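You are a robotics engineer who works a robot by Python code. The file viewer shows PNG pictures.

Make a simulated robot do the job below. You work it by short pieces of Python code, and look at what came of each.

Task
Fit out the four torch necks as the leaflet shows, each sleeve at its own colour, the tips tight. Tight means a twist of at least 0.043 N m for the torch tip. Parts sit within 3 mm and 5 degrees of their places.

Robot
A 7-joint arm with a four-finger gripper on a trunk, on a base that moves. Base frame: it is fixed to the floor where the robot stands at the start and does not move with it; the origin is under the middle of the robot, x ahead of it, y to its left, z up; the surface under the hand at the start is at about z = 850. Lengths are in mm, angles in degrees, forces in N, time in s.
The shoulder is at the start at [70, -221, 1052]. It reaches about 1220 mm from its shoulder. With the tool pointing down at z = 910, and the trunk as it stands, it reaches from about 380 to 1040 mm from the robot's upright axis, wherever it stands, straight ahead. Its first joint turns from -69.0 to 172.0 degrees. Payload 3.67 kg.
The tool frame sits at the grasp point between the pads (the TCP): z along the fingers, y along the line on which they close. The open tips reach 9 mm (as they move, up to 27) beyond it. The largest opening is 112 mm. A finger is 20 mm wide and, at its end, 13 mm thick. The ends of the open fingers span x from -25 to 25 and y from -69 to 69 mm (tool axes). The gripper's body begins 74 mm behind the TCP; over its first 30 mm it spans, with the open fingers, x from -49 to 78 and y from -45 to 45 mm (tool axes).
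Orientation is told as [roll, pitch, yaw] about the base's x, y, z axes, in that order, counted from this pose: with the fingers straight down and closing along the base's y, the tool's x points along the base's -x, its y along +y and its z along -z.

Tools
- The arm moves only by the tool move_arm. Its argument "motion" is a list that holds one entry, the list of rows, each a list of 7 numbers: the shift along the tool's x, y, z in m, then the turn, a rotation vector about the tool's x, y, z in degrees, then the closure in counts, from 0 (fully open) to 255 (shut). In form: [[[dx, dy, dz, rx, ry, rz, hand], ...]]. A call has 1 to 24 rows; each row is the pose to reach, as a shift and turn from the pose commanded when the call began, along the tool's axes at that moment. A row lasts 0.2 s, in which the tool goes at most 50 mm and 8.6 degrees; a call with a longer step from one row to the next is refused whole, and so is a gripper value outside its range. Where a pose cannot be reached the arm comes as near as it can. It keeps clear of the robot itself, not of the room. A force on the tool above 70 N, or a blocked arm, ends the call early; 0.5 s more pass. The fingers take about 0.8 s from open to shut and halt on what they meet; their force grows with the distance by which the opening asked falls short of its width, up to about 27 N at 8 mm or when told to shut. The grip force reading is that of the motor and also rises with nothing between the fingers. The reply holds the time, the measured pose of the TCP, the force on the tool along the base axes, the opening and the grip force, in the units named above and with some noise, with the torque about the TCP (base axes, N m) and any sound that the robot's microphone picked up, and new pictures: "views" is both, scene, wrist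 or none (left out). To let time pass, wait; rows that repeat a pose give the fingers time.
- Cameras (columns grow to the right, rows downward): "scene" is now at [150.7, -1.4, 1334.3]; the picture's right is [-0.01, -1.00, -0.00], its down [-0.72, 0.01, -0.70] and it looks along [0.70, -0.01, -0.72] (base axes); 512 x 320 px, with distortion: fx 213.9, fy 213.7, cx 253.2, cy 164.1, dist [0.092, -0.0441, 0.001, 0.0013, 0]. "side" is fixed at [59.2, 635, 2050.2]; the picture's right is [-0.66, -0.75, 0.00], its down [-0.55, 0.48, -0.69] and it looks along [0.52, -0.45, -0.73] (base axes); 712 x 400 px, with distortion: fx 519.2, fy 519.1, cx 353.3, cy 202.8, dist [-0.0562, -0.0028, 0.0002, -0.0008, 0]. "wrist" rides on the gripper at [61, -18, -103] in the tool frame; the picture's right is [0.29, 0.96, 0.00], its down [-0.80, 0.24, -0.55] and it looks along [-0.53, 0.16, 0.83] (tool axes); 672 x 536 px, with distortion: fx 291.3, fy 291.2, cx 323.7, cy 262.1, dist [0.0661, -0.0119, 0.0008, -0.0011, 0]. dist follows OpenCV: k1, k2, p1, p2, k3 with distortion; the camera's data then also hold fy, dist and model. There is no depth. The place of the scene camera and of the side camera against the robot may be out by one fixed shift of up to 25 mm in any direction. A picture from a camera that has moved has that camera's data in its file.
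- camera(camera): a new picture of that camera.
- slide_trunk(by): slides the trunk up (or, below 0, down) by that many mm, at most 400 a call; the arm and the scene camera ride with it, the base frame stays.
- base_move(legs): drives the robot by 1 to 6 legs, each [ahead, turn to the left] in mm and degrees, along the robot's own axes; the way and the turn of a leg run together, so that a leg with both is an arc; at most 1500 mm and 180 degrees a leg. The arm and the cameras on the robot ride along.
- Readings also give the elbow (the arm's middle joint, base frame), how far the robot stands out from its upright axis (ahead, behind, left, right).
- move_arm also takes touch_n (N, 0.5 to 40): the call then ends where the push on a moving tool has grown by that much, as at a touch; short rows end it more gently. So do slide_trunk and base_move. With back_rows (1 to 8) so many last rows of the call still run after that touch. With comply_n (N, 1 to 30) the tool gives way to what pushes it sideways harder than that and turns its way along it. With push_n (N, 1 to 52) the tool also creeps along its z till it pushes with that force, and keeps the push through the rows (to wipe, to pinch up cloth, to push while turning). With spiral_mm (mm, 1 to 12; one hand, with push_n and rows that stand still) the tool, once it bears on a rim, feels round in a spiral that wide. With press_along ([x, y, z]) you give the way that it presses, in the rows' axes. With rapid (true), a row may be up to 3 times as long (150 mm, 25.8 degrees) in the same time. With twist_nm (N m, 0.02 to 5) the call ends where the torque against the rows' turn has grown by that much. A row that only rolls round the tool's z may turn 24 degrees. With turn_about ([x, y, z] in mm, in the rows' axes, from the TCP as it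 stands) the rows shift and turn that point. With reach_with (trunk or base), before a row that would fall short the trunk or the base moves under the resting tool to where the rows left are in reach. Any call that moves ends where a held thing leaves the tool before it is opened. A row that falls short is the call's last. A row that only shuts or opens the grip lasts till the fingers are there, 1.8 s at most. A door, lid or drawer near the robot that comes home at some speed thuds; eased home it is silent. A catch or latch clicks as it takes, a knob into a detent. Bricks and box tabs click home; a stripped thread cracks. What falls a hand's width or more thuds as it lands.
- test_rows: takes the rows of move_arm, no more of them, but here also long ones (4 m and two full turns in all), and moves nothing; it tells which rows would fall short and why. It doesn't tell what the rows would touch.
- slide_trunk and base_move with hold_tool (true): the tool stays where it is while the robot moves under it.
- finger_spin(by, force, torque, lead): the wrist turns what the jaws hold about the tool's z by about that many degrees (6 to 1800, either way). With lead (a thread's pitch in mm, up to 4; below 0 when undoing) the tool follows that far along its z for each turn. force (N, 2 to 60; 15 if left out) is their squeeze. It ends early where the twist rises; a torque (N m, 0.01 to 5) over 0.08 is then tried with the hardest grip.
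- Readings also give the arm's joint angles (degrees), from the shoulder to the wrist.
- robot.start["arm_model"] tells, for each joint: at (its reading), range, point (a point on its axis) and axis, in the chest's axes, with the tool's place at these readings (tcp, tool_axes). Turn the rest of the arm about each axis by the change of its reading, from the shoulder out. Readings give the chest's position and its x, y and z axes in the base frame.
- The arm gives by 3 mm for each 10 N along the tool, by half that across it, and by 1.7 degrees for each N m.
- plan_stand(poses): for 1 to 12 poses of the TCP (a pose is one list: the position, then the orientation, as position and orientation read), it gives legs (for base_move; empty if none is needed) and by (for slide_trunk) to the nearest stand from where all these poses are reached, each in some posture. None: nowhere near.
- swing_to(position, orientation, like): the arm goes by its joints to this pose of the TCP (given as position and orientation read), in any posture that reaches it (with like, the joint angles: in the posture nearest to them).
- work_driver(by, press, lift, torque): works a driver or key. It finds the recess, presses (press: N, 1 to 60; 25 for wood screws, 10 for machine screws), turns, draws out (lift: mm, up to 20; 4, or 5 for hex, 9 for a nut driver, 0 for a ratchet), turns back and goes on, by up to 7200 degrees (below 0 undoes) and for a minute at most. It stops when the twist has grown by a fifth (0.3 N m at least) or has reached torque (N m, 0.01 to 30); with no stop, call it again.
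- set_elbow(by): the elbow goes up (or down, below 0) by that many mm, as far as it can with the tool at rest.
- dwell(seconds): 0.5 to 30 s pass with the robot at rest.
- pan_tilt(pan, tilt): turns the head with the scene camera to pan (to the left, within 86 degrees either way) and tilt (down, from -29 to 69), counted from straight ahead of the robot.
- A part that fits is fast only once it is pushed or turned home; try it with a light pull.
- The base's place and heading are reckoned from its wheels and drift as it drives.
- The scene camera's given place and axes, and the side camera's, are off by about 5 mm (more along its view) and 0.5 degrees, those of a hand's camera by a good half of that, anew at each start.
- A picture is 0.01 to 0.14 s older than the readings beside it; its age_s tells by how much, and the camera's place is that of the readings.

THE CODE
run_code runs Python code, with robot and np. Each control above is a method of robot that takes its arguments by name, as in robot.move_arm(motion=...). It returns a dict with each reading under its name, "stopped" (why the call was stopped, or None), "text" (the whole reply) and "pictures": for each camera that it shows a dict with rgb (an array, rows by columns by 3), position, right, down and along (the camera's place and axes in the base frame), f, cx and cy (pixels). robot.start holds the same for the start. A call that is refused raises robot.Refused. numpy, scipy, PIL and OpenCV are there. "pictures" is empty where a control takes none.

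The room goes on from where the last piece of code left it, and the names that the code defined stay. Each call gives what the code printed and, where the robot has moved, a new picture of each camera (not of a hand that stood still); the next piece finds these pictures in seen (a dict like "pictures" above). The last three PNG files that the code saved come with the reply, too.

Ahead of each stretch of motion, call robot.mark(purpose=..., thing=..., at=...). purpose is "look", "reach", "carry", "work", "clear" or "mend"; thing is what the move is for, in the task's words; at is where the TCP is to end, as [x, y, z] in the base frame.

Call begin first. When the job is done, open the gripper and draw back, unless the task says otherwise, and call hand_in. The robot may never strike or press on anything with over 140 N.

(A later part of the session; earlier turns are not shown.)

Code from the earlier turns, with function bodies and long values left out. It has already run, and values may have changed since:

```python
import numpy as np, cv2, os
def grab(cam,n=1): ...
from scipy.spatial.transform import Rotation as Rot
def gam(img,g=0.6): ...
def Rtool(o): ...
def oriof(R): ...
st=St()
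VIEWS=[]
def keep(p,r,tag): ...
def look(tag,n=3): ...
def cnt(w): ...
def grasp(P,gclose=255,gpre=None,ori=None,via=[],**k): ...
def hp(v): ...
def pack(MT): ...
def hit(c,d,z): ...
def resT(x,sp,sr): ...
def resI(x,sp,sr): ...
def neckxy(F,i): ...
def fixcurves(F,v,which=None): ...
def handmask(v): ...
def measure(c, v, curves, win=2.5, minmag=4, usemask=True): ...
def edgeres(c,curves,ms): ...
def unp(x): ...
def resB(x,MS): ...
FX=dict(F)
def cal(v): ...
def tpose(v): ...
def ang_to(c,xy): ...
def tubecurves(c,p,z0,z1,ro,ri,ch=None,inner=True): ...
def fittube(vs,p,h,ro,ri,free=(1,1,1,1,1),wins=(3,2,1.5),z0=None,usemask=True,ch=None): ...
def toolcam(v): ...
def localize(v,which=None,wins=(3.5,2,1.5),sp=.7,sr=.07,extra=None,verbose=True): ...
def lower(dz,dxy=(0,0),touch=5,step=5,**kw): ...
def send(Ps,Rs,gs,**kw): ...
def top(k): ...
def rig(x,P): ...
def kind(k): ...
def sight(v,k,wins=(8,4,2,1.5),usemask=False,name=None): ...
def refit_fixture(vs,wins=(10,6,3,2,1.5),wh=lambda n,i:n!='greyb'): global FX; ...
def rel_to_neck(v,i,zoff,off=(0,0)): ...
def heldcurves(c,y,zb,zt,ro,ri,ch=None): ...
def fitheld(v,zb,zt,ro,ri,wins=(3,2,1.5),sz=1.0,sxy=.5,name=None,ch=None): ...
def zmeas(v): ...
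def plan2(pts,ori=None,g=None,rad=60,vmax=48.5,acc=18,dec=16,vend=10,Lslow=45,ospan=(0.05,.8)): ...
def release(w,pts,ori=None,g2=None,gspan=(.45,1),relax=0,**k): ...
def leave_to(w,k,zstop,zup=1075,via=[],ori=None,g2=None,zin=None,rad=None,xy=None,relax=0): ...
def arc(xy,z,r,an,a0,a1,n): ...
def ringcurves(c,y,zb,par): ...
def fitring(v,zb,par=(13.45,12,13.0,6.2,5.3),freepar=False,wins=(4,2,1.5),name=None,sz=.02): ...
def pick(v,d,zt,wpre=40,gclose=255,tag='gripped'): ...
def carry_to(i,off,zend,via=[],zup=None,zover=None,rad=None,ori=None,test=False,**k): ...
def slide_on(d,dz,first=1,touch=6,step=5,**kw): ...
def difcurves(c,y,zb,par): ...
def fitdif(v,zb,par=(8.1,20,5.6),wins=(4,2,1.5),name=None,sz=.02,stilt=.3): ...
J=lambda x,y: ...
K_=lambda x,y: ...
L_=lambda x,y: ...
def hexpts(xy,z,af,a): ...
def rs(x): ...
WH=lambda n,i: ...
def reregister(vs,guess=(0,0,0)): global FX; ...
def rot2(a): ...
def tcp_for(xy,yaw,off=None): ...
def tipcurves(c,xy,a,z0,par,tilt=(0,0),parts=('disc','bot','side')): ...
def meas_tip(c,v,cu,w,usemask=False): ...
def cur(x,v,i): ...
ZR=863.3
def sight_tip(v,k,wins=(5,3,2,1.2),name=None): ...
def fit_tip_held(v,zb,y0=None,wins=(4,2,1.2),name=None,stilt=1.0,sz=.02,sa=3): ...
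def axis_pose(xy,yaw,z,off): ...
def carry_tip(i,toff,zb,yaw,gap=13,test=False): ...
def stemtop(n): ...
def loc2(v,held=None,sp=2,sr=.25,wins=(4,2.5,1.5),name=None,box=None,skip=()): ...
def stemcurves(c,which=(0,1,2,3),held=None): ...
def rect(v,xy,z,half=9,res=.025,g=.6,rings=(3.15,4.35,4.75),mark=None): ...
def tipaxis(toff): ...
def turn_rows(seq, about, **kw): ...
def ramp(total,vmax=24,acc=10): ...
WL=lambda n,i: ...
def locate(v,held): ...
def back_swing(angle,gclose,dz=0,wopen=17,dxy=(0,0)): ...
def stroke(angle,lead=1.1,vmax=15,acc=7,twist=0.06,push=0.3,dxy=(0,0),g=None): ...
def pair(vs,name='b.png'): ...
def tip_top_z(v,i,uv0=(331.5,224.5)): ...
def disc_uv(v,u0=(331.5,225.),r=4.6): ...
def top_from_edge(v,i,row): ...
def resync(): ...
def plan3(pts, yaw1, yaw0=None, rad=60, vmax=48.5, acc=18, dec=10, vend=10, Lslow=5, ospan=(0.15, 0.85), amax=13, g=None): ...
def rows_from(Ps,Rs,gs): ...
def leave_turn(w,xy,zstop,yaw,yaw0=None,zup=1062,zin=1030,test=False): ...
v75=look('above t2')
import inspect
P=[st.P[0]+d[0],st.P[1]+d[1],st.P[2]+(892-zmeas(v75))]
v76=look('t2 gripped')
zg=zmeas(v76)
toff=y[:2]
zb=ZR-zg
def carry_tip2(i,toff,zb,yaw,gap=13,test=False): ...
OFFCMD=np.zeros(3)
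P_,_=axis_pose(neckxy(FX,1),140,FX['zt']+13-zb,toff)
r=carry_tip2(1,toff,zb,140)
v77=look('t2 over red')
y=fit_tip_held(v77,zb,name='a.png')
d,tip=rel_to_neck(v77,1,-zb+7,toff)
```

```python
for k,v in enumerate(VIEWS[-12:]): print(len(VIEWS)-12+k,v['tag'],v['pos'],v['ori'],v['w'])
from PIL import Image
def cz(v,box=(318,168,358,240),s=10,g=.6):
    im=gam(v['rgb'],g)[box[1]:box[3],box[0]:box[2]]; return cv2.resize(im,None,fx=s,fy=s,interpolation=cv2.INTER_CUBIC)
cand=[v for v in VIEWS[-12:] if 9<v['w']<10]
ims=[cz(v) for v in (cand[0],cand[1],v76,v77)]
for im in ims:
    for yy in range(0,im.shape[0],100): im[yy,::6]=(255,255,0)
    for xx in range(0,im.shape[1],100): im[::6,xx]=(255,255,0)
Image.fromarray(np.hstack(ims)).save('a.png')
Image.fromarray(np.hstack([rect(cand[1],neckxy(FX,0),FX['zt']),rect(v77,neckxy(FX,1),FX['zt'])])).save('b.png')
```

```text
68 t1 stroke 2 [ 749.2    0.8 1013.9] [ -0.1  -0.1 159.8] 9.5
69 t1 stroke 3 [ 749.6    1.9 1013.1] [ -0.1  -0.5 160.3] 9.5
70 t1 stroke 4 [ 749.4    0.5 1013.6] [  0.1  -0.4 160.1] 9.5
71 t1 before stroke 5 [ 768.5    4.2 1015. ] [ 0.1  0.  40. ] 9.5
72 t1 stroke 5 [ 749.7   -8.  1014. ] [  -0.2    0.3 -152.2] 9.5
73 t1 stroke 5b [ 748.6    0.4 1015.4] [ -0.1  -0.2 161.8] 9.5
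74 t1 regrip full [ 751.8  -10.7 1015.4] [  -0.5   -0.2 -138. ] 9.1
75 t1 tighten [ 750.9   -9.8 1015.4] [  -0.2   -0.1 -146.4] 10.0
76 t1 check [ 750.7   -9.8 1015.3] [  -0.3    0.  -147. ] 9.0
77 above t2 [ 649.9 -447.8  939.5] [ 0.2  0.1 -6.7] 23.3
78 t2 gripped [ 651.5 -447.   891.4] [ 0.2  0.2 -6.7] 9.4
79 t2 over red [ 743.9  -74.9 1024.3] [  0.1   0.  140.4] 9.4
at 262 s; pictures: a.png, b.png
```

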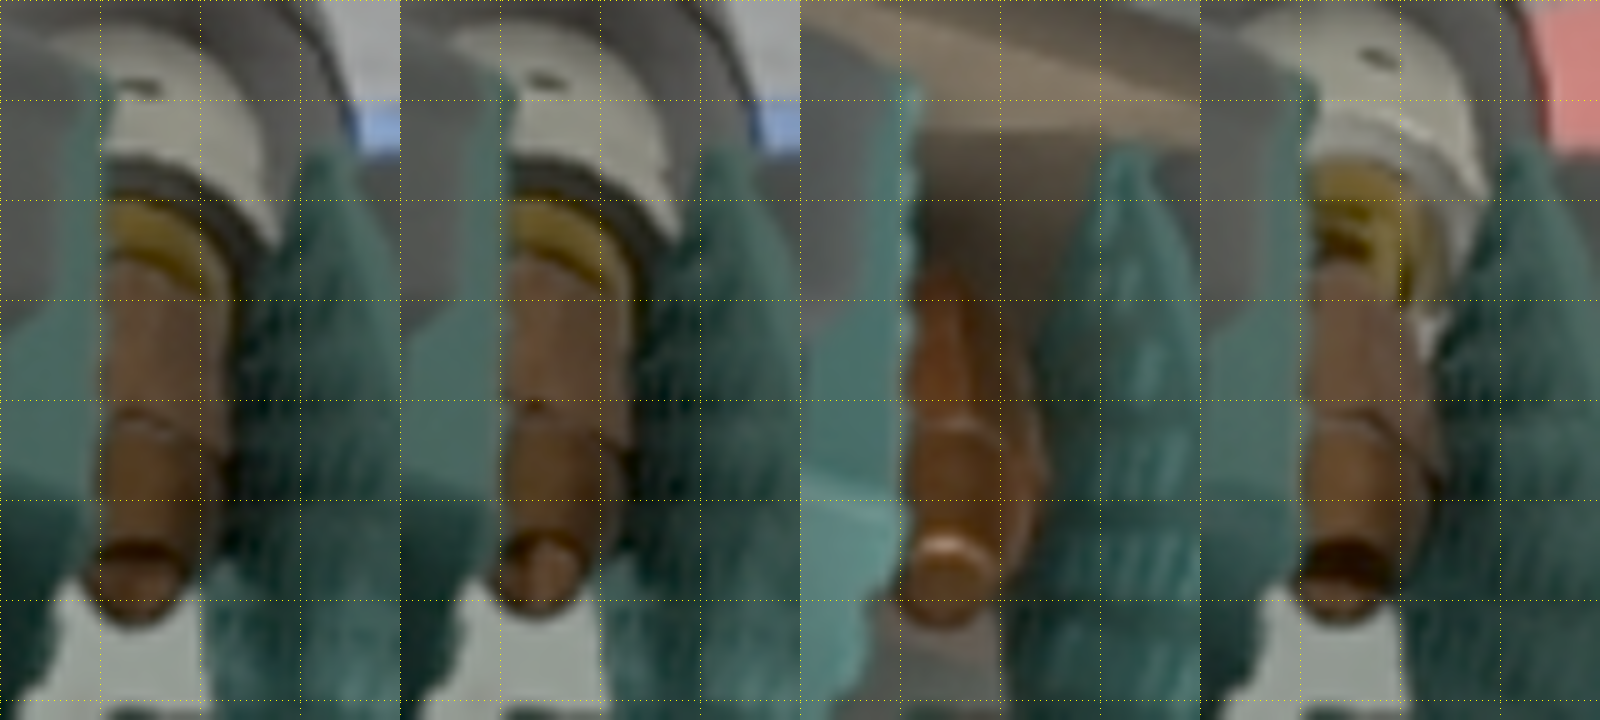

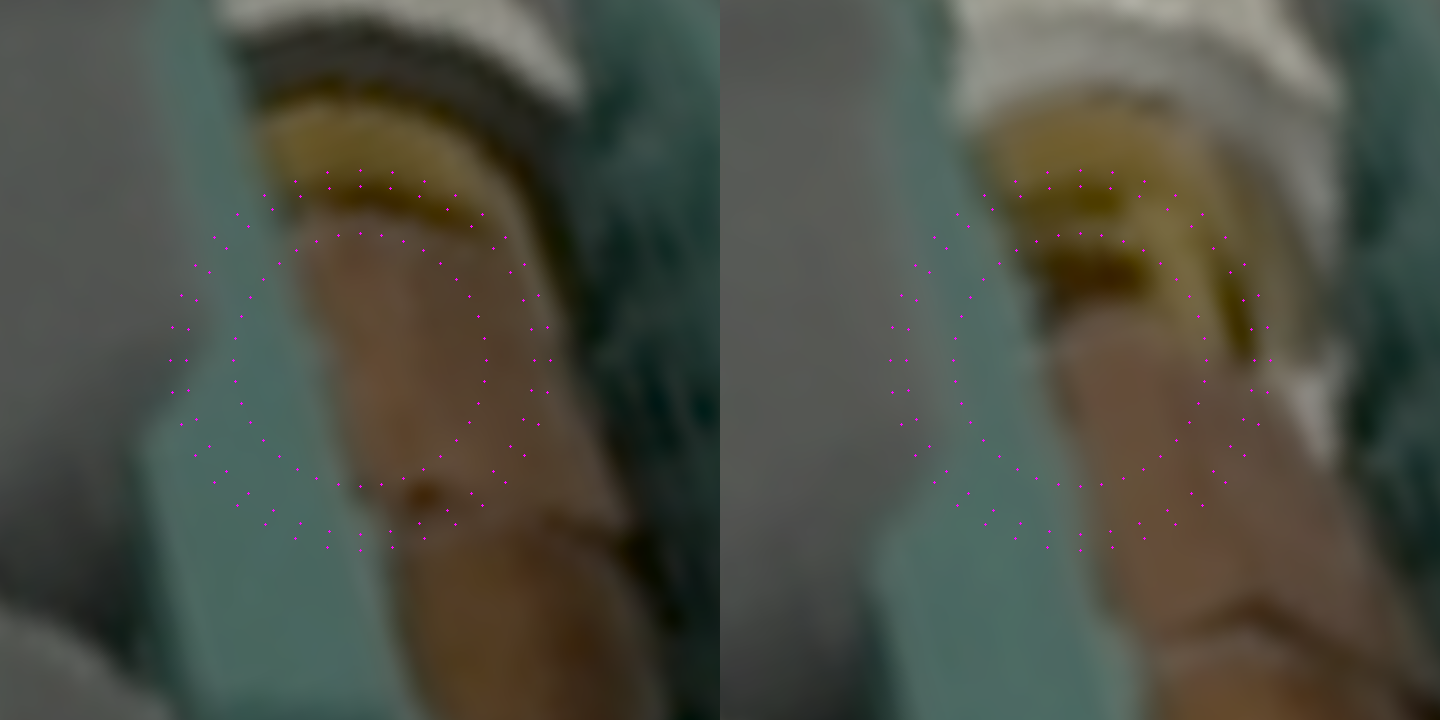

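```python
toff=np.array([-10.55,0.45])
d,tip=rel_to_neck(v77,1,-zb+7,toff)
robot.mark(purpose='carry',thing='torch tip',at=[float(st.P[0]+d[0]),float(st.P[1]+d[1]),1015.])
r=slide_on(d,14,first=1.5,touch=3.5,step=2.5)
v78=look('t2 touched'); locate(v78,1); d2,tip=rel_to_neck(v78,1,-zb,toff)
Image.fromarray(np.hstack([cz(v78),cz(VIEWS[64]),cz(VIEWS[63])])).save('a.png'); print([VIEWS[k]['tag'] for k in range(60,68)])
```

```text
part end at [753.1  -83.03 989.47] needs [-1.13  0.33]
t 263.8 pos [742.8, -74.4, 1016.2] ori [0.1, 0.0, 140.4] F [-0.2, 1.2, -2.7] T [0.02, 0.03, 0.02] w 9.4 ff 27.0 stop stopped in row 6: the force on the tool changed by as much as was asked; the commanded pose now lies on the row's line, as far along as the tool got
   cmd [ 743.27  -75.44 1016.2 ] [  0.   0. 140.] q [130.3, 41.8, 46.4, 105.8, -64.5, -70.4, -125.0] elbow [291.3, -161.9, 1384.5]
   >> joints allow a turn about the tool's z of: [350.0, -50.0]
   >> stopped in row 6: the force on the tool changed by as much as was asked; the commanded pose now lies on the row's line, as far along as the tool got
loc n 162 med 0.1 d [ 1.03 -0.96 -0.91  0.05  0.08  0.1 ] tool [ 743.71  -75.71 1016.07] [  0.13  -0.08 140.37] tool-cmd [ 0.44 -0.27 -0.13]
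    [('si', 0, 3, -1.04), ('si', 2, 21, -0.75)]
part end at [751.47 -82.81 987.6 ] needs [0.5  0.11]
['above t1', 't1 gripped', 't1 above stem', 't1 in mouth', 't1 half turn', 't1 stroke 1', 't1 pull', 't1 regrip']
at 264 s; pictures: scene, wrist, side, a.png
```

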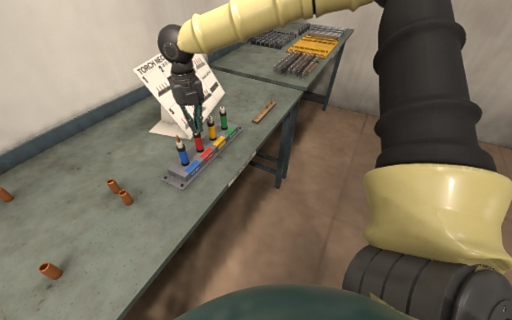

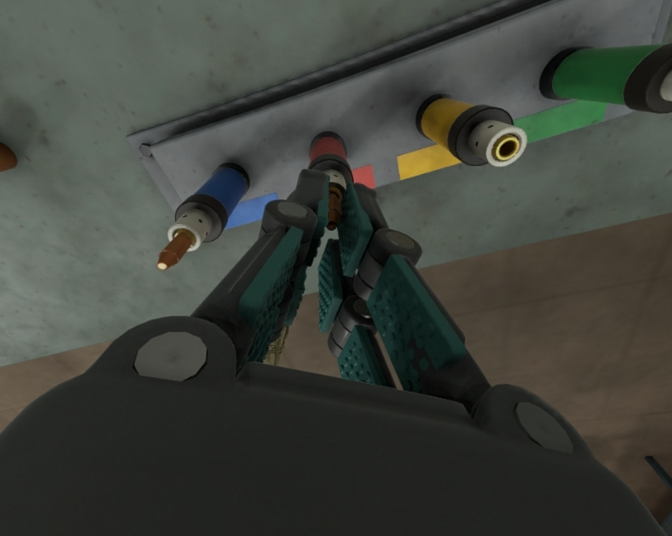

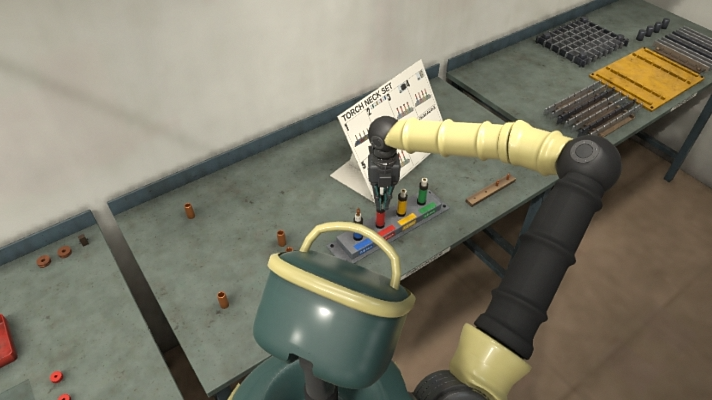

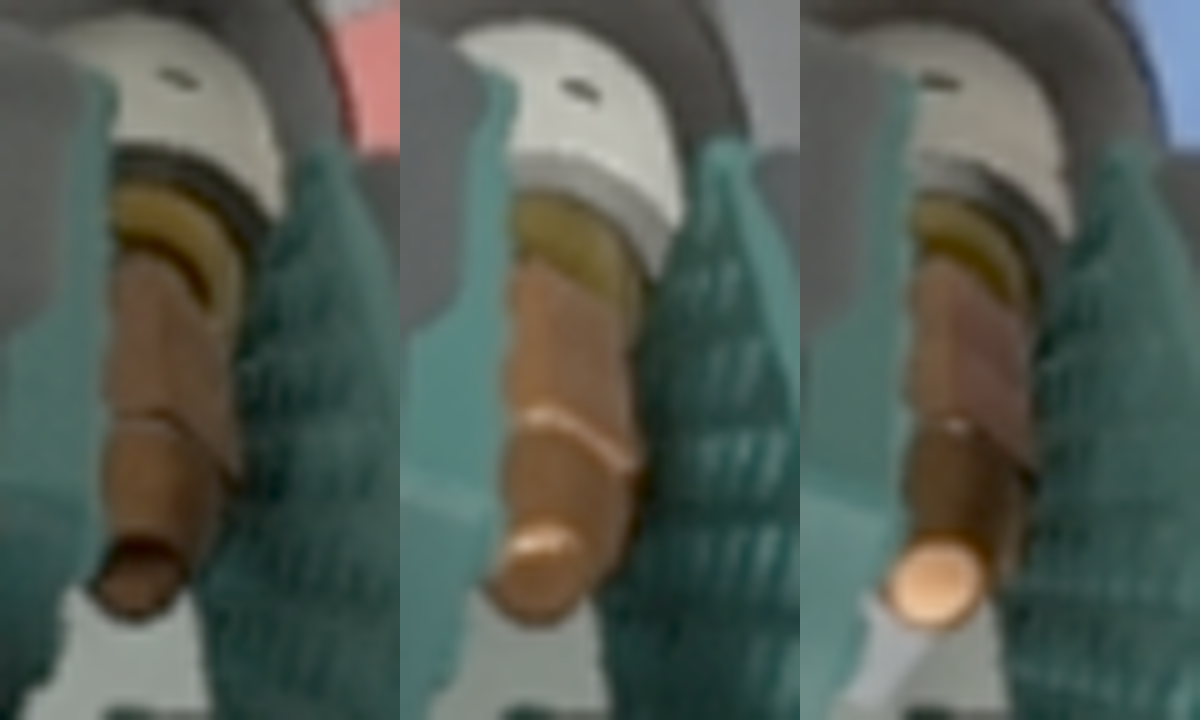

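```python
AB=np.array([11.75,0.35,0.])
def stroke2(angle,lead=1.0,vmax=17,acc=7,twist=0.06,push=0.1,dxy=(0,0),g=None):
    an=ramp(angle,vmax,acc); g=st.g if g is None else g
    seq=[(a,push*min(1,(k+1)/3)+a/360*lead,g,*dxy) for k,a in enumerate(an)]; assert len(seq)<=24,len(seq)
    return turn_rows(seq,AB,twist_nm=twist,rapid=True)
def endpose(angle):
    R1=st.R@Rot.from_rotvec([0,0,angle],degrees=True).as_matrix(); return [float(x) for x in st.P+st.R@AB-R1@AB]
robot.mark(purpose='work',thing='torch tip',at=endpose(343))
r=stroke2(343,lead=1.0,push=1.8)
TURN=st.turned
v79=look('t2 stroke 1'); locate(v79,1); d2,tip=rel_to_neck(v79,1,-zb,toff)
Image.fromarray(np.hstack([cz(v79),cz(v78),cz(VIEWS[65])])).save('a.png')
```

```text
t 268.8 pos [739.8, -77.5, 1015.0] ori [0.2, 0.1, 156.9] F [-0.3, -0.4, 3.3] T [0.06, -0.06, 0.02] w 9.4 ff 26.9 stop None
   cmd [ 741.36  -78.35 1013.45] [  0.   0. 157.] q [146.8, -12.9, -12.5, 106.0, 24.8, -45.4, 148.7] elbow [516.3, 211.8, 1546.0]
   >> joints allow a turn about the tool's z of: [0.0, -360.0]
   torque about the tip 0.026 force in tool axes [-0.12  0.49 -3.3 ]
loc n 177 med 0.1 d [-0.01 -1.77 -0.17  0.06 -0.02  0.01] tool [ 741.94  -78.22 1014.72] [  0.28   0.14 157.03] tool-cmd [0.57 0.13 1.27]
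    [('si', 0, 3, -1.25), ('si', 2, 24, -0.63)]
part end at [751.49 -82.9  986.29] needs [0.49 0.2 ]
at 269 s; pictures: scene, wrist, side, a.png
```

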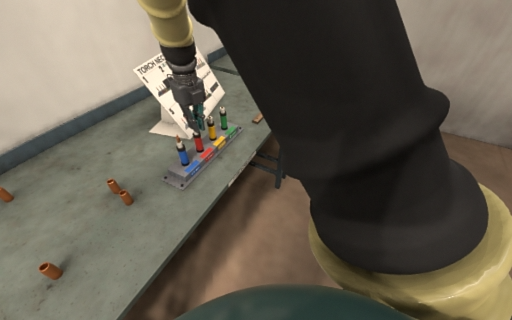

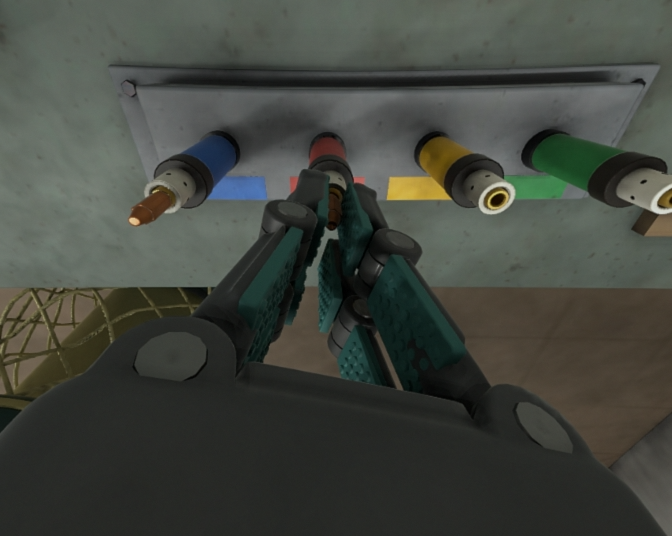

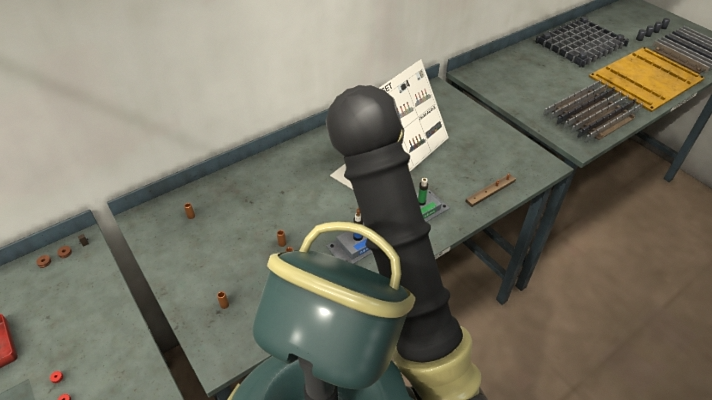

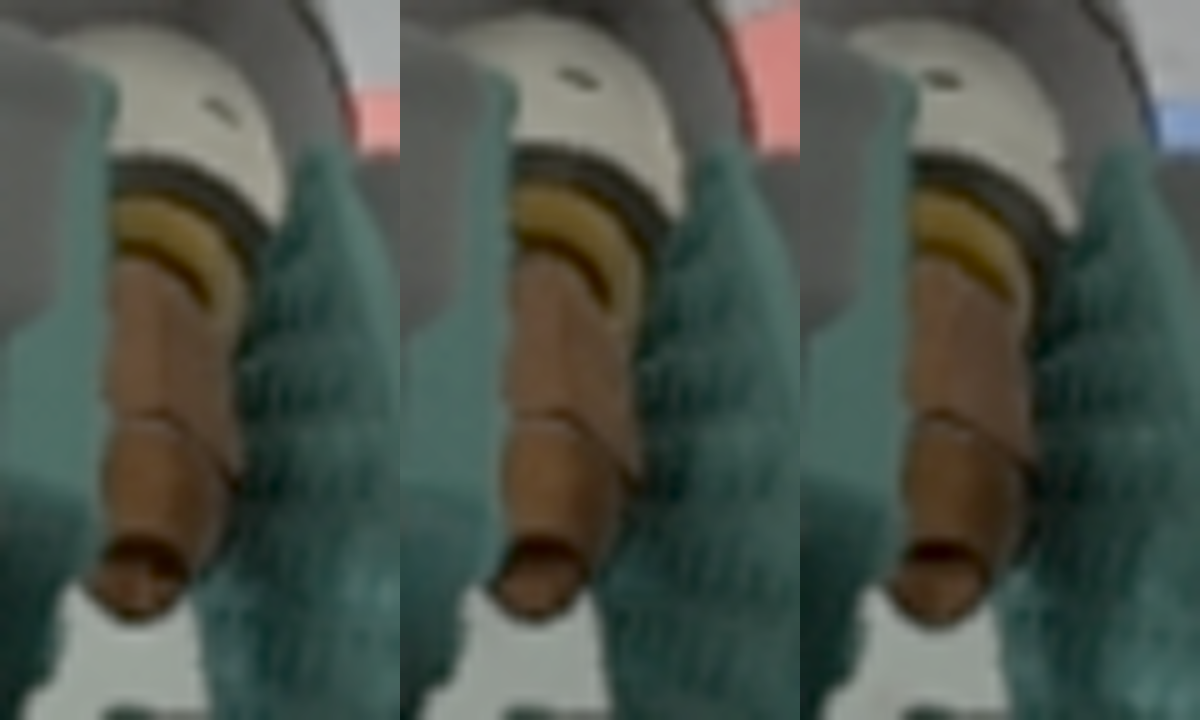

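```python
def test_turn(angs):
    rows=[]
    for a in angs:
        R1=Rot.from_rotvec([0,0,a],degrees=True).as_matrix(); s=(AB-R1@AB)/1000
        rows.append([float(s[0]),float(s[1]),0.,0.,0.,float(a),float(st.g)])
    print(robot.test_rows(motion=[rows])['text'])
test_turn([4,8,12,16,20,24,28,32,36])
```

```text
would fall short: row 7, 8, 9 (row 7: the arm would meet the robot's body; short by 1.0 mm and 3.0 degrees; another posture of the arm reaches the last pose; with reach_with the robot looks for a place from which the rows are in reach)
at 269 s; pictures: scene, wrist, side
```

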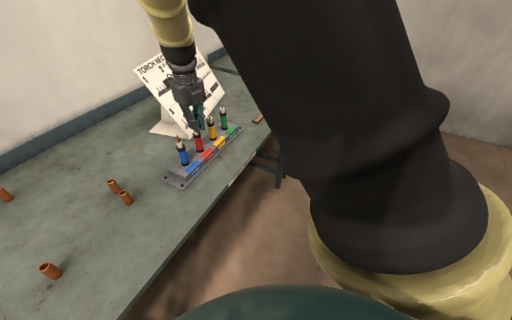

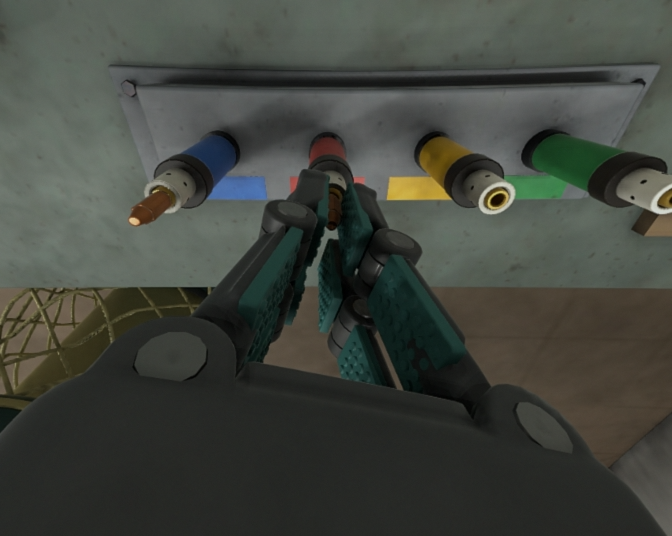

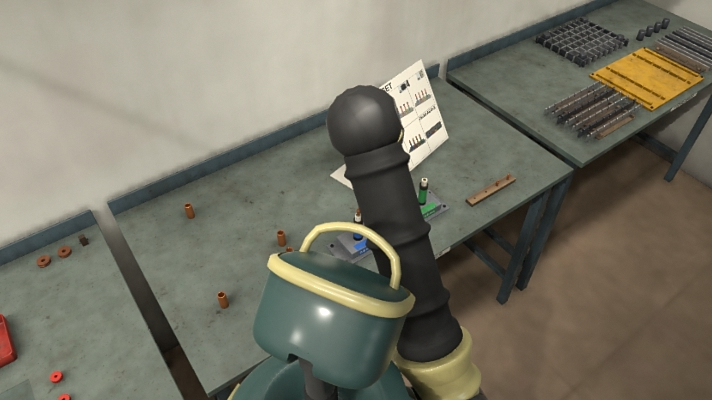

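```python
robot.mark(purpose='work',thing='torch tip',at=endpose(0))
r=back_swing(300,cnt(4.5),dz=-1.3)
r=stroke2(300,lead=1.0,push=0.1,vmax=16); TURN+=st.turned
v80=look('t2 stroke 2'); locate(v80,1); d2,tip=rel_to_neck(v80,1,-zb,toff); print(TURN)
Image.fromarray(np.hstack([cz(v80),cz(v79),cz(VIEWS[68])])).save('a.png')
```

```text
t 273.3 pos [749.0, -69.7, 1015.7] ori [-0.1, -0.2, 97.2] F [-0.6, 1.5, 0.8] T [-0.01, 0.02, 0.01] w 9.4 ff 18.1 stop None
   cmd [ 750.96  -71.56 1014.75] [ 0.  0. 97.] q [133.4, 38.2, 41.1, 105.3, -60.4, -66.2, -83.9] elbow [306.8, -142.2, 1411.8]
   >> mean force: [0.18, 0.77, 0.54]
   >> joints allow a turn about the tool's z of: [300.0, -90.0]
   torque about the tip 0.015 force in tool axes [-1.56  0.41 -0.8 ]
t 277.7 pos [739.9, -77.9, 1015.0] ori [0.0, 0.5, 157.2] F [1.8, -0.5, 1.3] T [0.0, -0.02, 0.0] w 9.4 ff 18.0 stop None
   cmd [ 741.36  -78.35 1013.81] [  0.   0. 157.] q [147.1, -12.0, -11.8, 106.2, 23.8, -44.8, 149.1] elbow [507.4, 206.7, 1548.2]
   >> joints allow a turn about the tool's z of: [10.0, -360.0]
   torque about the tip -0.004 force in tool axes [ 1.85 -0.24 -1.3 ]
loc n 176 med 0.11 d [-0.7  -1.12 -1.54  0.02 -0.13  0.17] tool [ 741.74  -78.27 1014.6 ] [  0.04   0.38 157.45] tool-cmd [0.38 0.08 0.79]
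    [('si', 2, 24, -0.7)]
part end at [751.48 -82.82 986.22] needs [0.49 0.12]
643.0000000000001
at 278 s; pictures: scene, wrist, side, a.png
```

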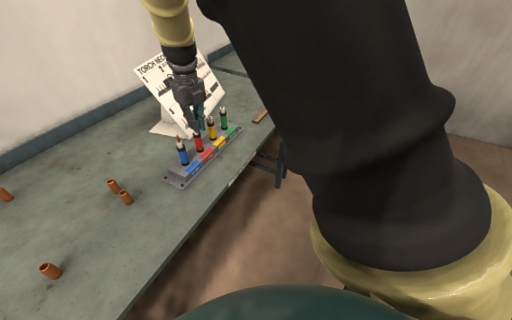

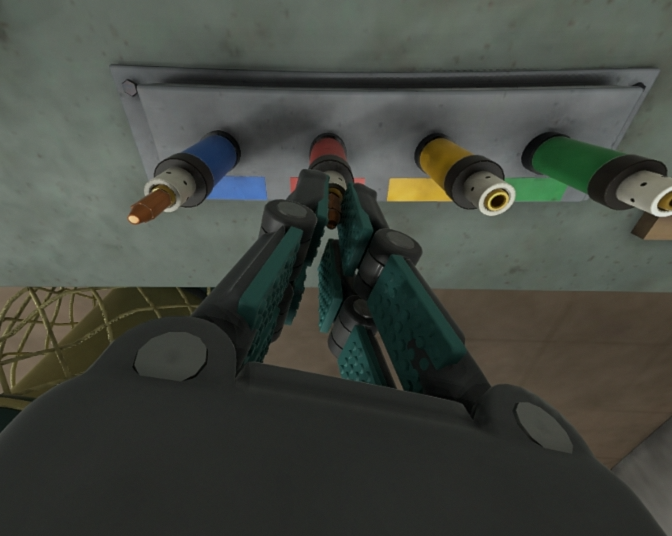

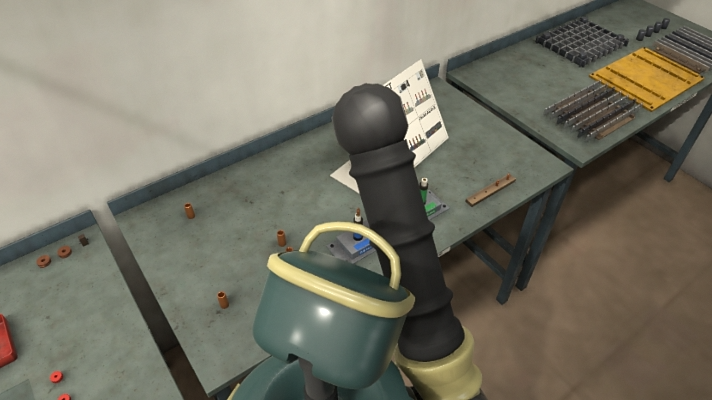

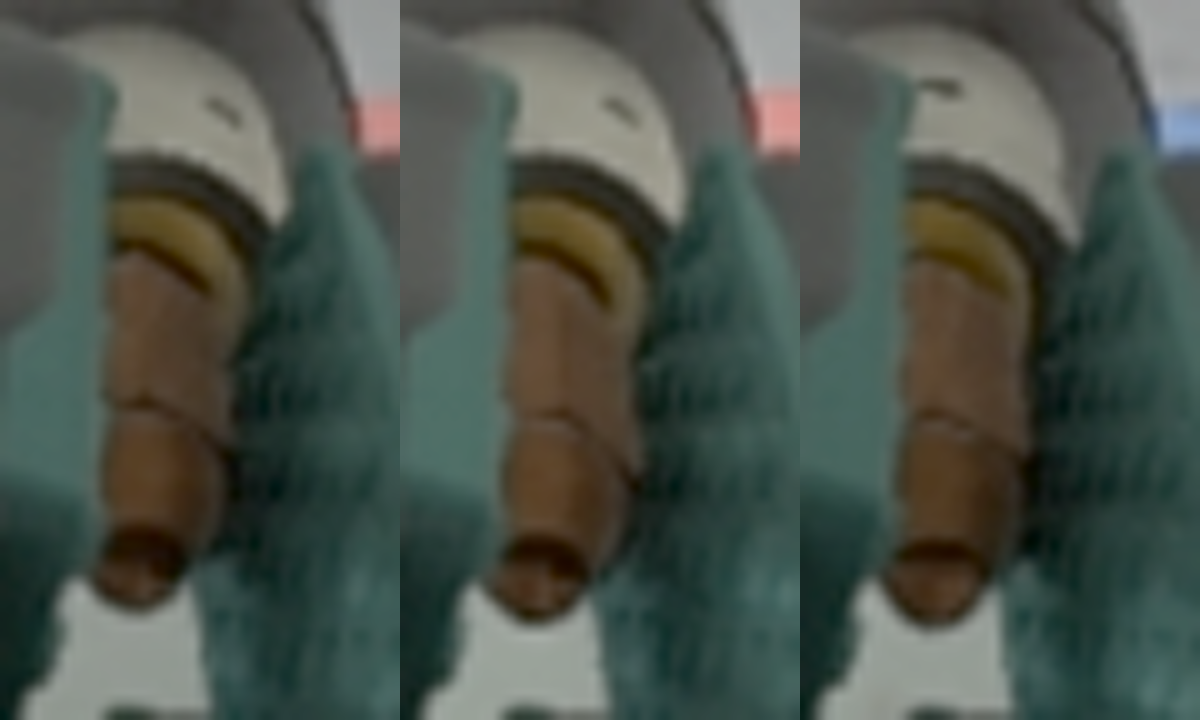

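```python
robot.mark(purpose='work',thing='torch tip',at=endpose(0))
for k in range(2):
    r=back_swing(300,cnt(4.5),dz=-0.9)
    if r['stopped']: break
    r=stroke2(300,lead=1.0,push=0.1,vmax=16); TURN+=st.turned
    if r['stopped']: break
v81=look('t2 stroke 4'); locate(v81,1); d2,tip=rel_to_neck(v81,1,-zb,toff); print(TURN)
Image.fromarray(np.hstack([cz(v81),cz(v80),cz(VIEWS[70])])).save('a.png')
```

```text
t 282.1 pos [750.3, -71.2, 1014.8] ori [-0.1, 0.2, 97.2] F [1.3, -1.9, 0.6] T [-0.02, 0.0, -0.01] w 9.4 ff 18.4 stop None
   cmd [ 750.96  -71.56 1014.71] [ 0.  0. 97.] q [133.6, 38.1, 40.9, 105.4, -60.7, -66.1, -83.7] elbow [304.7, -141.3, 1415.8]
   >> mean force: [-0.37, -0.44, 0.03]
   >> joints allow a turn about the tool's z of: [310.0, -90.0]
   torque about the tip -0.023 force in tool axes [ 2.04 -1.06 -0.6 ]
t 286.6 pos [740.8, -78.1, 1013.5] ori [-0.1, 0.1, 156.9] F [1.7, -1.1, 2.3] T [-0.06, -0.08, -0.01] w 9.3 ff 17.9 stop None
   cmd [ 741.36  -78.35 1013.78] [  0.   0. 157.] q [147.1, -11.4, -11.2, 105.9, 22.5, -45.0, 150.4] elbow [506.8, 203.0, 1551.4]
   >> joints allow a turn about the tool's z of: [10.0, -360.0]
   torque about the tip -0.007 force in tool axes [ 1.99  0.35 -2.3 ]
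t 291.0 pos [749.5, -71.0, 1015.4] ori [-0.1, -0.1, 97.1] F [-0.7, -2.6, 0.0] T [-0.04, 0.05, -0.06] w 9.7 ff 18.8 stop None
   cmd [ 750.96  -71.56 1014.68] [ 0.  0. 97.] q [132.8, 38.6, 41.9, 105.3, -61.1, -66.9, -83.3] elbow [306.1, -144.7, 1407.6]
   >> mean force: [0.11, -0.52, 0.27]
   >> joints allow a turn about the tool's z of: [310.0, -90.0]
   torque about the tip -0.049 force in tool axes [2.5  1.01 0.  ]
t 295.5 pos [740.6, -77.1, 1013.0] ori [0.0, 0.2, 157.2] F [-0.4, -2.2, -1.1] T [-0.05, 0.04, -0.04] w 9.0 ff 18.6 stop None
   cmd [ 741.36  -78.35 1013.75] [  0.   0. 157.] q [147.2, -10.8, -10.7, 106.1, 21.4, -44.4, 151.0] elbow [503.9, 197.6, 1554.6]
   >> joints allow a turn about the tool's z of: [10.0, -360.0]
   torque about the tip -0.015 force in tool axes [0.49 2.18 1.1 ]
loc n 173 med 0.1 d [-0.5  -1.15 -0.88 -0.06 -0.11  0.2 ] tool [ 741.97  -78.46 1013.26] [  0.03   0.24 157.4 ] tool-cmd [ 0.61 -0.12 -0.48]
    [('si', 0, 4, -1.17), ('si', 2, 24, -0.6)]
part end at [751.64 -82.99 984.86] needs [0.33 0.29]
1243.0000000000002
at 296 s; pictures: scene, wrist, side, a.png
```

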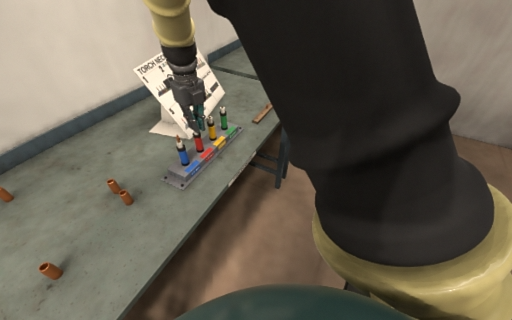

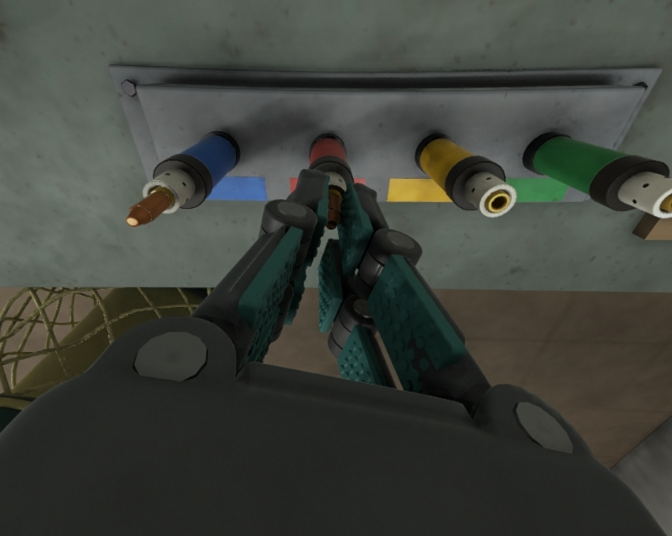

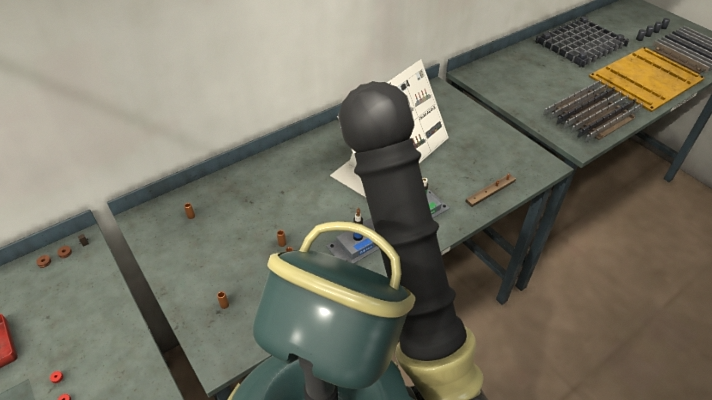

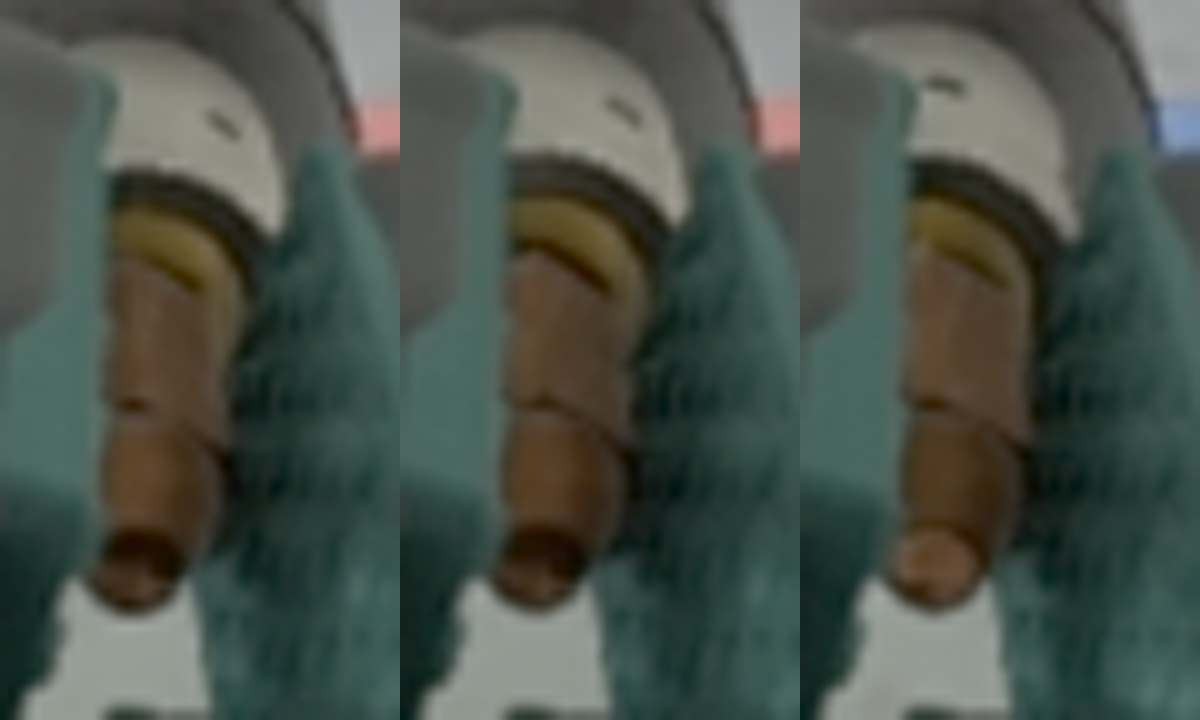

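```python
def final_stroke(fast,slow=4.2,twist=0.08,vmax=16):
    inc=[7,13]; tail=[12,8]
    n=int(np.ceil((fast-sum(inc)-sum(tail))/vmax)); mid=[(fast-sum(inc)-sum(tail))/n]*n
    inc=inc+mid+tail; inc+=[slow]*(24-len(inc)); an=np.cumsum(inc)
    seq=[(a,0.1+a/360,255) for a in an]
    return turn_rows(seq,AB,twist_nm=twist,rapid=True)
robot.mark(purpose='work',thing='torch tip',at=endpose(-35))
r=back_swing(240,255,dz=-0.9)
assert not r['stopped']
r=final_stroke(165); TURN+=st.turned; print(TURN)
if r['stopped']: resync()
v82=look('t2 tightened'); locate(v82,1); d2,tip=rel_to_neck(v82,1,-zb,toff)
Image.fromarray(np.hstack([cz(v82),cz(v81),cz(VIEWS[75])])).save('a.png')
```

```text
t 299.3 pos [760.4, -75.7, 1014.1] ori [0.0, 0.0, 37.2] F [-0.1, 2.5, -0.1] T [0.06, -0.03, -0.04] w 9.0 ff 27.0 stop None
   cmd [ 761.64  -76.47 1014.65] [ 0.  0. 37.] q [137.4, 32.1, 32.8, 103.6, -53.1, -60.4, -29.0] elbow [333.4, -104.6, 1454.7]
   >> mean force: [-0.43, 1.12, 0.55]
   >> joints allow a turn about the tool's z of: [250.0, -150.0]
   torque about the tip -0.015 force in tool axes [-1.42  2.06  0.1 ]
t 305.3 pos [740.0, -83.5, 1012.9] ori [0.0, 0.0, -178.0] F [1.8, -0.7, 0.1] T [-0.06, -0.02, -0.01] w 9.6 ff 27.3 stop None
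   cmd [ 740.29  -83.24 1013.95] [   0.     0.  -178.4] q [147.8, -5.4, -6.5, 105.6, 11.8, -43.2, 133.9] elbow [479.1, 159.2, 1562.6]
   >> joints allow a turn about the tool's z of: [40.0, -360.0]
   torque about the tip -0.002 force in tool axes [ 1.78  0.75 -0.1 ]
1458.4
loc n 151 med 0.14 d [ 1.06  0.07 -0.76 -0.27 -0.08  0.08] tool [ 740.88  -83.08 1013.97] [   0.03    0.3  -177.9 ] tool-cmd [0.59 0.16 0.02]
    [('si', 0, 5, -1.16), ('si', 3, 23, 0.68)]
part end at [751.59 -83.15 985.57] needs [0.38 0.45]
at 305 s; pictures: scene, wrist, side, a.png
```

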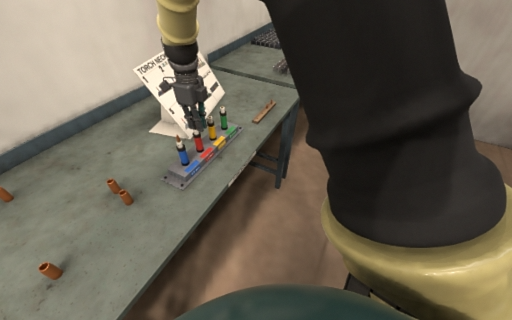

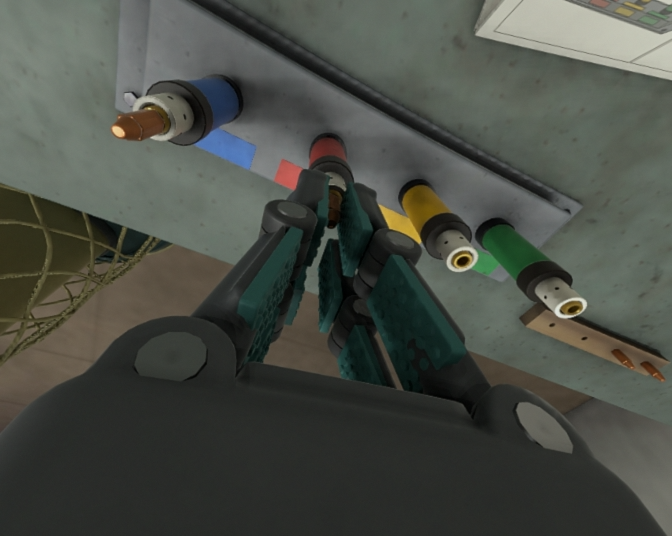

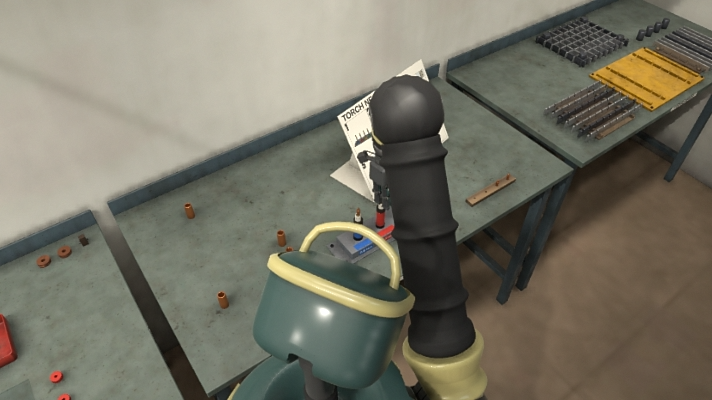

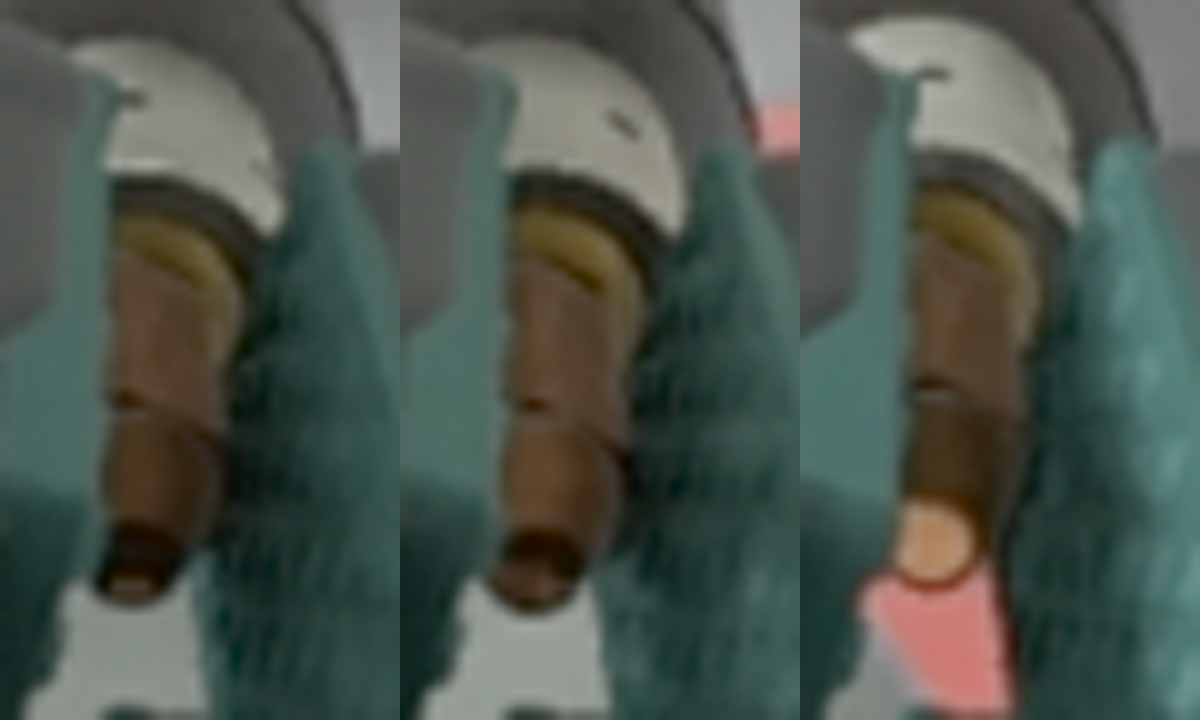

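```python
def slow_turn(total,step=4,twist=0.08):
    n=int(np.ceil(total/step)); an=np.arange(1,n+1)*total/n
    r=turn_rows([(a,a/360,255) for a in an],AB,twist_nm=twist)
    return r
robot.mark(purpose='work',thing='torch tip',at=endpose(20))
r=slow_turn(30); TURN+=st.turned; print(TURN)
if r['stopped']: resync()
v83=look('t2 tightened b'); locate(v83,1); d2,tip=rel_to_neck(v83,1,-zb,toff)
Image.fromarray(np.hstack([cz(v83),cz(v82),cz(VIEWS[75])])).save('a.png')
```

```text
t 307.6 pos [740.4, -76.3, 1013.7] ori [0.2, 0.2, 151.8] F [-0.1, -1.9, -0.2] T [-0.03, 0.03, 0.04] w 9.6 ff 26.5 stop None
   cmd [ 741.87  -77.36 1013.87] [  0.    0.  151.6] q [147.0, -11.9, -11.4, 106.0, 23.0, -44.9, 155.4] elbow [511.1, 203.5, 1551.6]
   >> joints allow a turn about the tool's z of: [10.0, -360.0]
   torque about the tip 0.06 force in tool axes [0.82 1.72 0.2 ]
1488.4
loc n 174 med 0.1 d [ 0.73 -0.77 -0.25 -0.   -0.09  0.06] tool [ 742.66  -77.56 1013.79] [  0.12   0.14 152.03] tool-cmd [ 0.78 -0.2  -0.08]
    [('si', 0, 4, -0.71), ('si', 2, 23, -0.66)]
part end at [751.8  -82.99 985.36] needs [0.17 0.29]
at 308 s; pictures: scene, wrist, side, a.png
```

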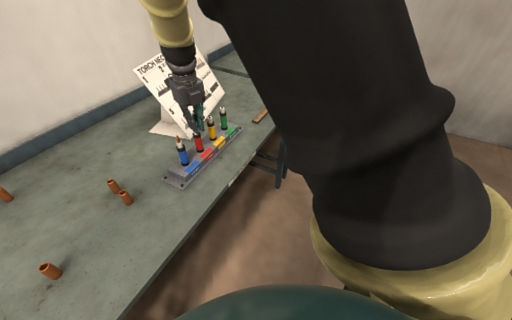

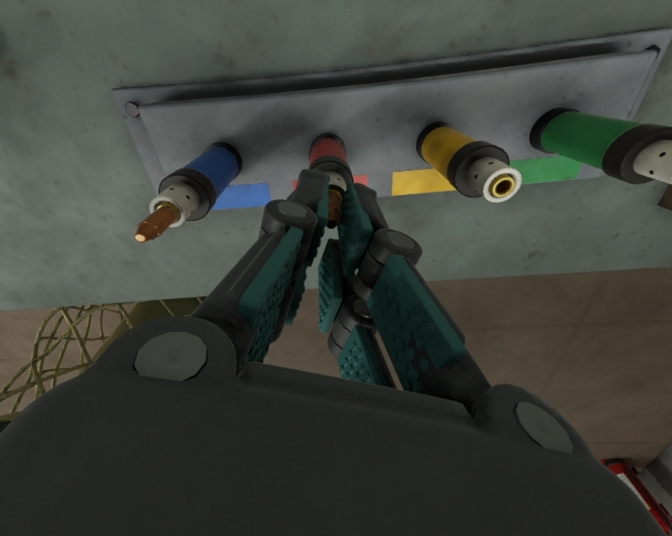

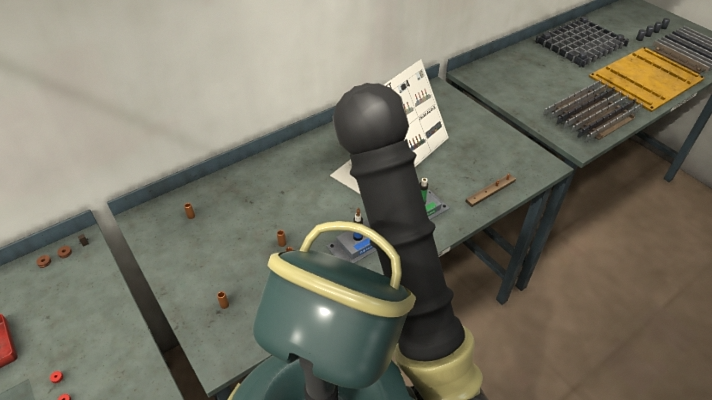

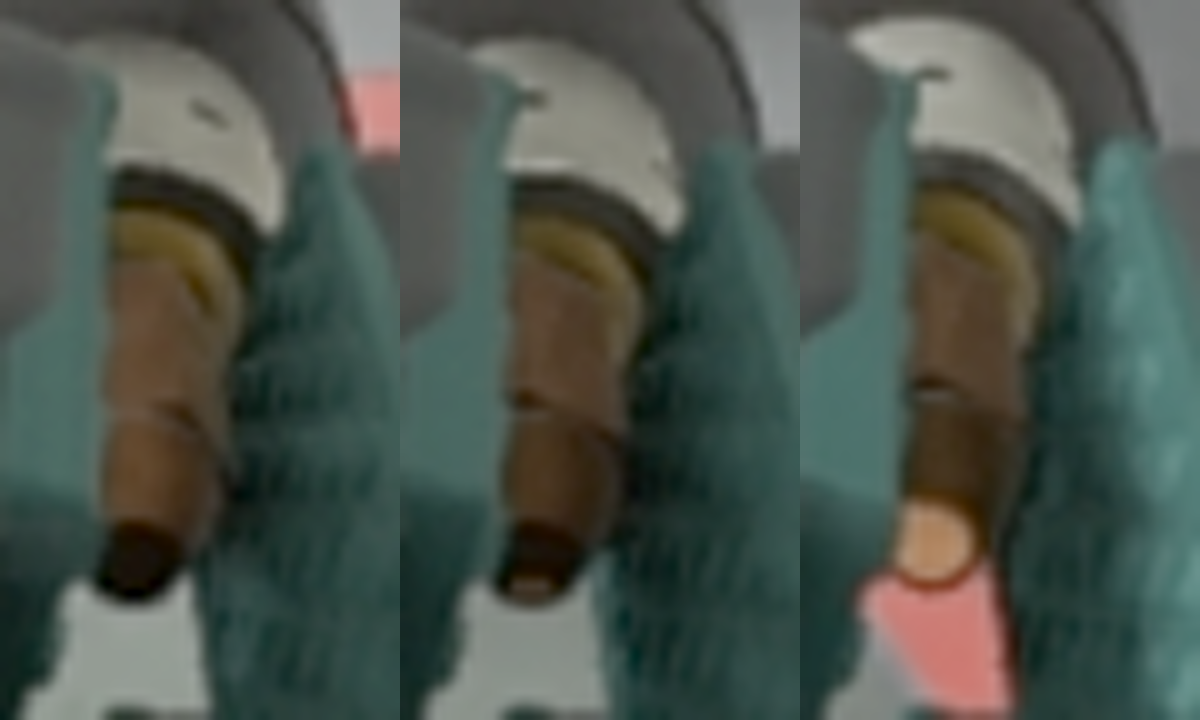

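```python
r=robot.camera(camera='scene'); print(r.keys()); print(r['text'][:600])
```

```text
dict_keys(['stopped', 'text', 'taken', 'pictures'])
taken
at 308 s; pictures: none, as the robot has not moved
```

```python
r=robot.dwell(seconds=1.0); print(r['text'])
```

```text
t: 308.6
position: [740.4, -76.3, 1013.7]
orientation: [0.0, 0.0, 151.7]
force: [-1.6, -1.9, 1.0]
mean force: [-0.64, -2.09, 0.21]
ft_torque: [-0.02, 0.04, -0.01]
grip_width: 9.6
finger_force: 27.0
joint angles: [147.0, -11.9, -11.4, 105.9, 23.1, -45.0, 155.5]
elbow: [507.8, 204.8, 1551.9]
trunk travel left (down, up): [-590.0, 250.0]
robot x, y, heading: [262.3, 512.3, -32.6]
stands out: [811.0, 280.0, 300.0, 301.0]
chest position: [257.9, 511.9, 1142.9]
chest axes: [[0.8406, -0.5416, -0.0003], [0.5416, 0.8406, 0.0005], [0.0, -0.0005, 1.0]]
head pan, tilt: [-34.9, 45.0]
at 309 s; pictures: scene, wrist, side
```

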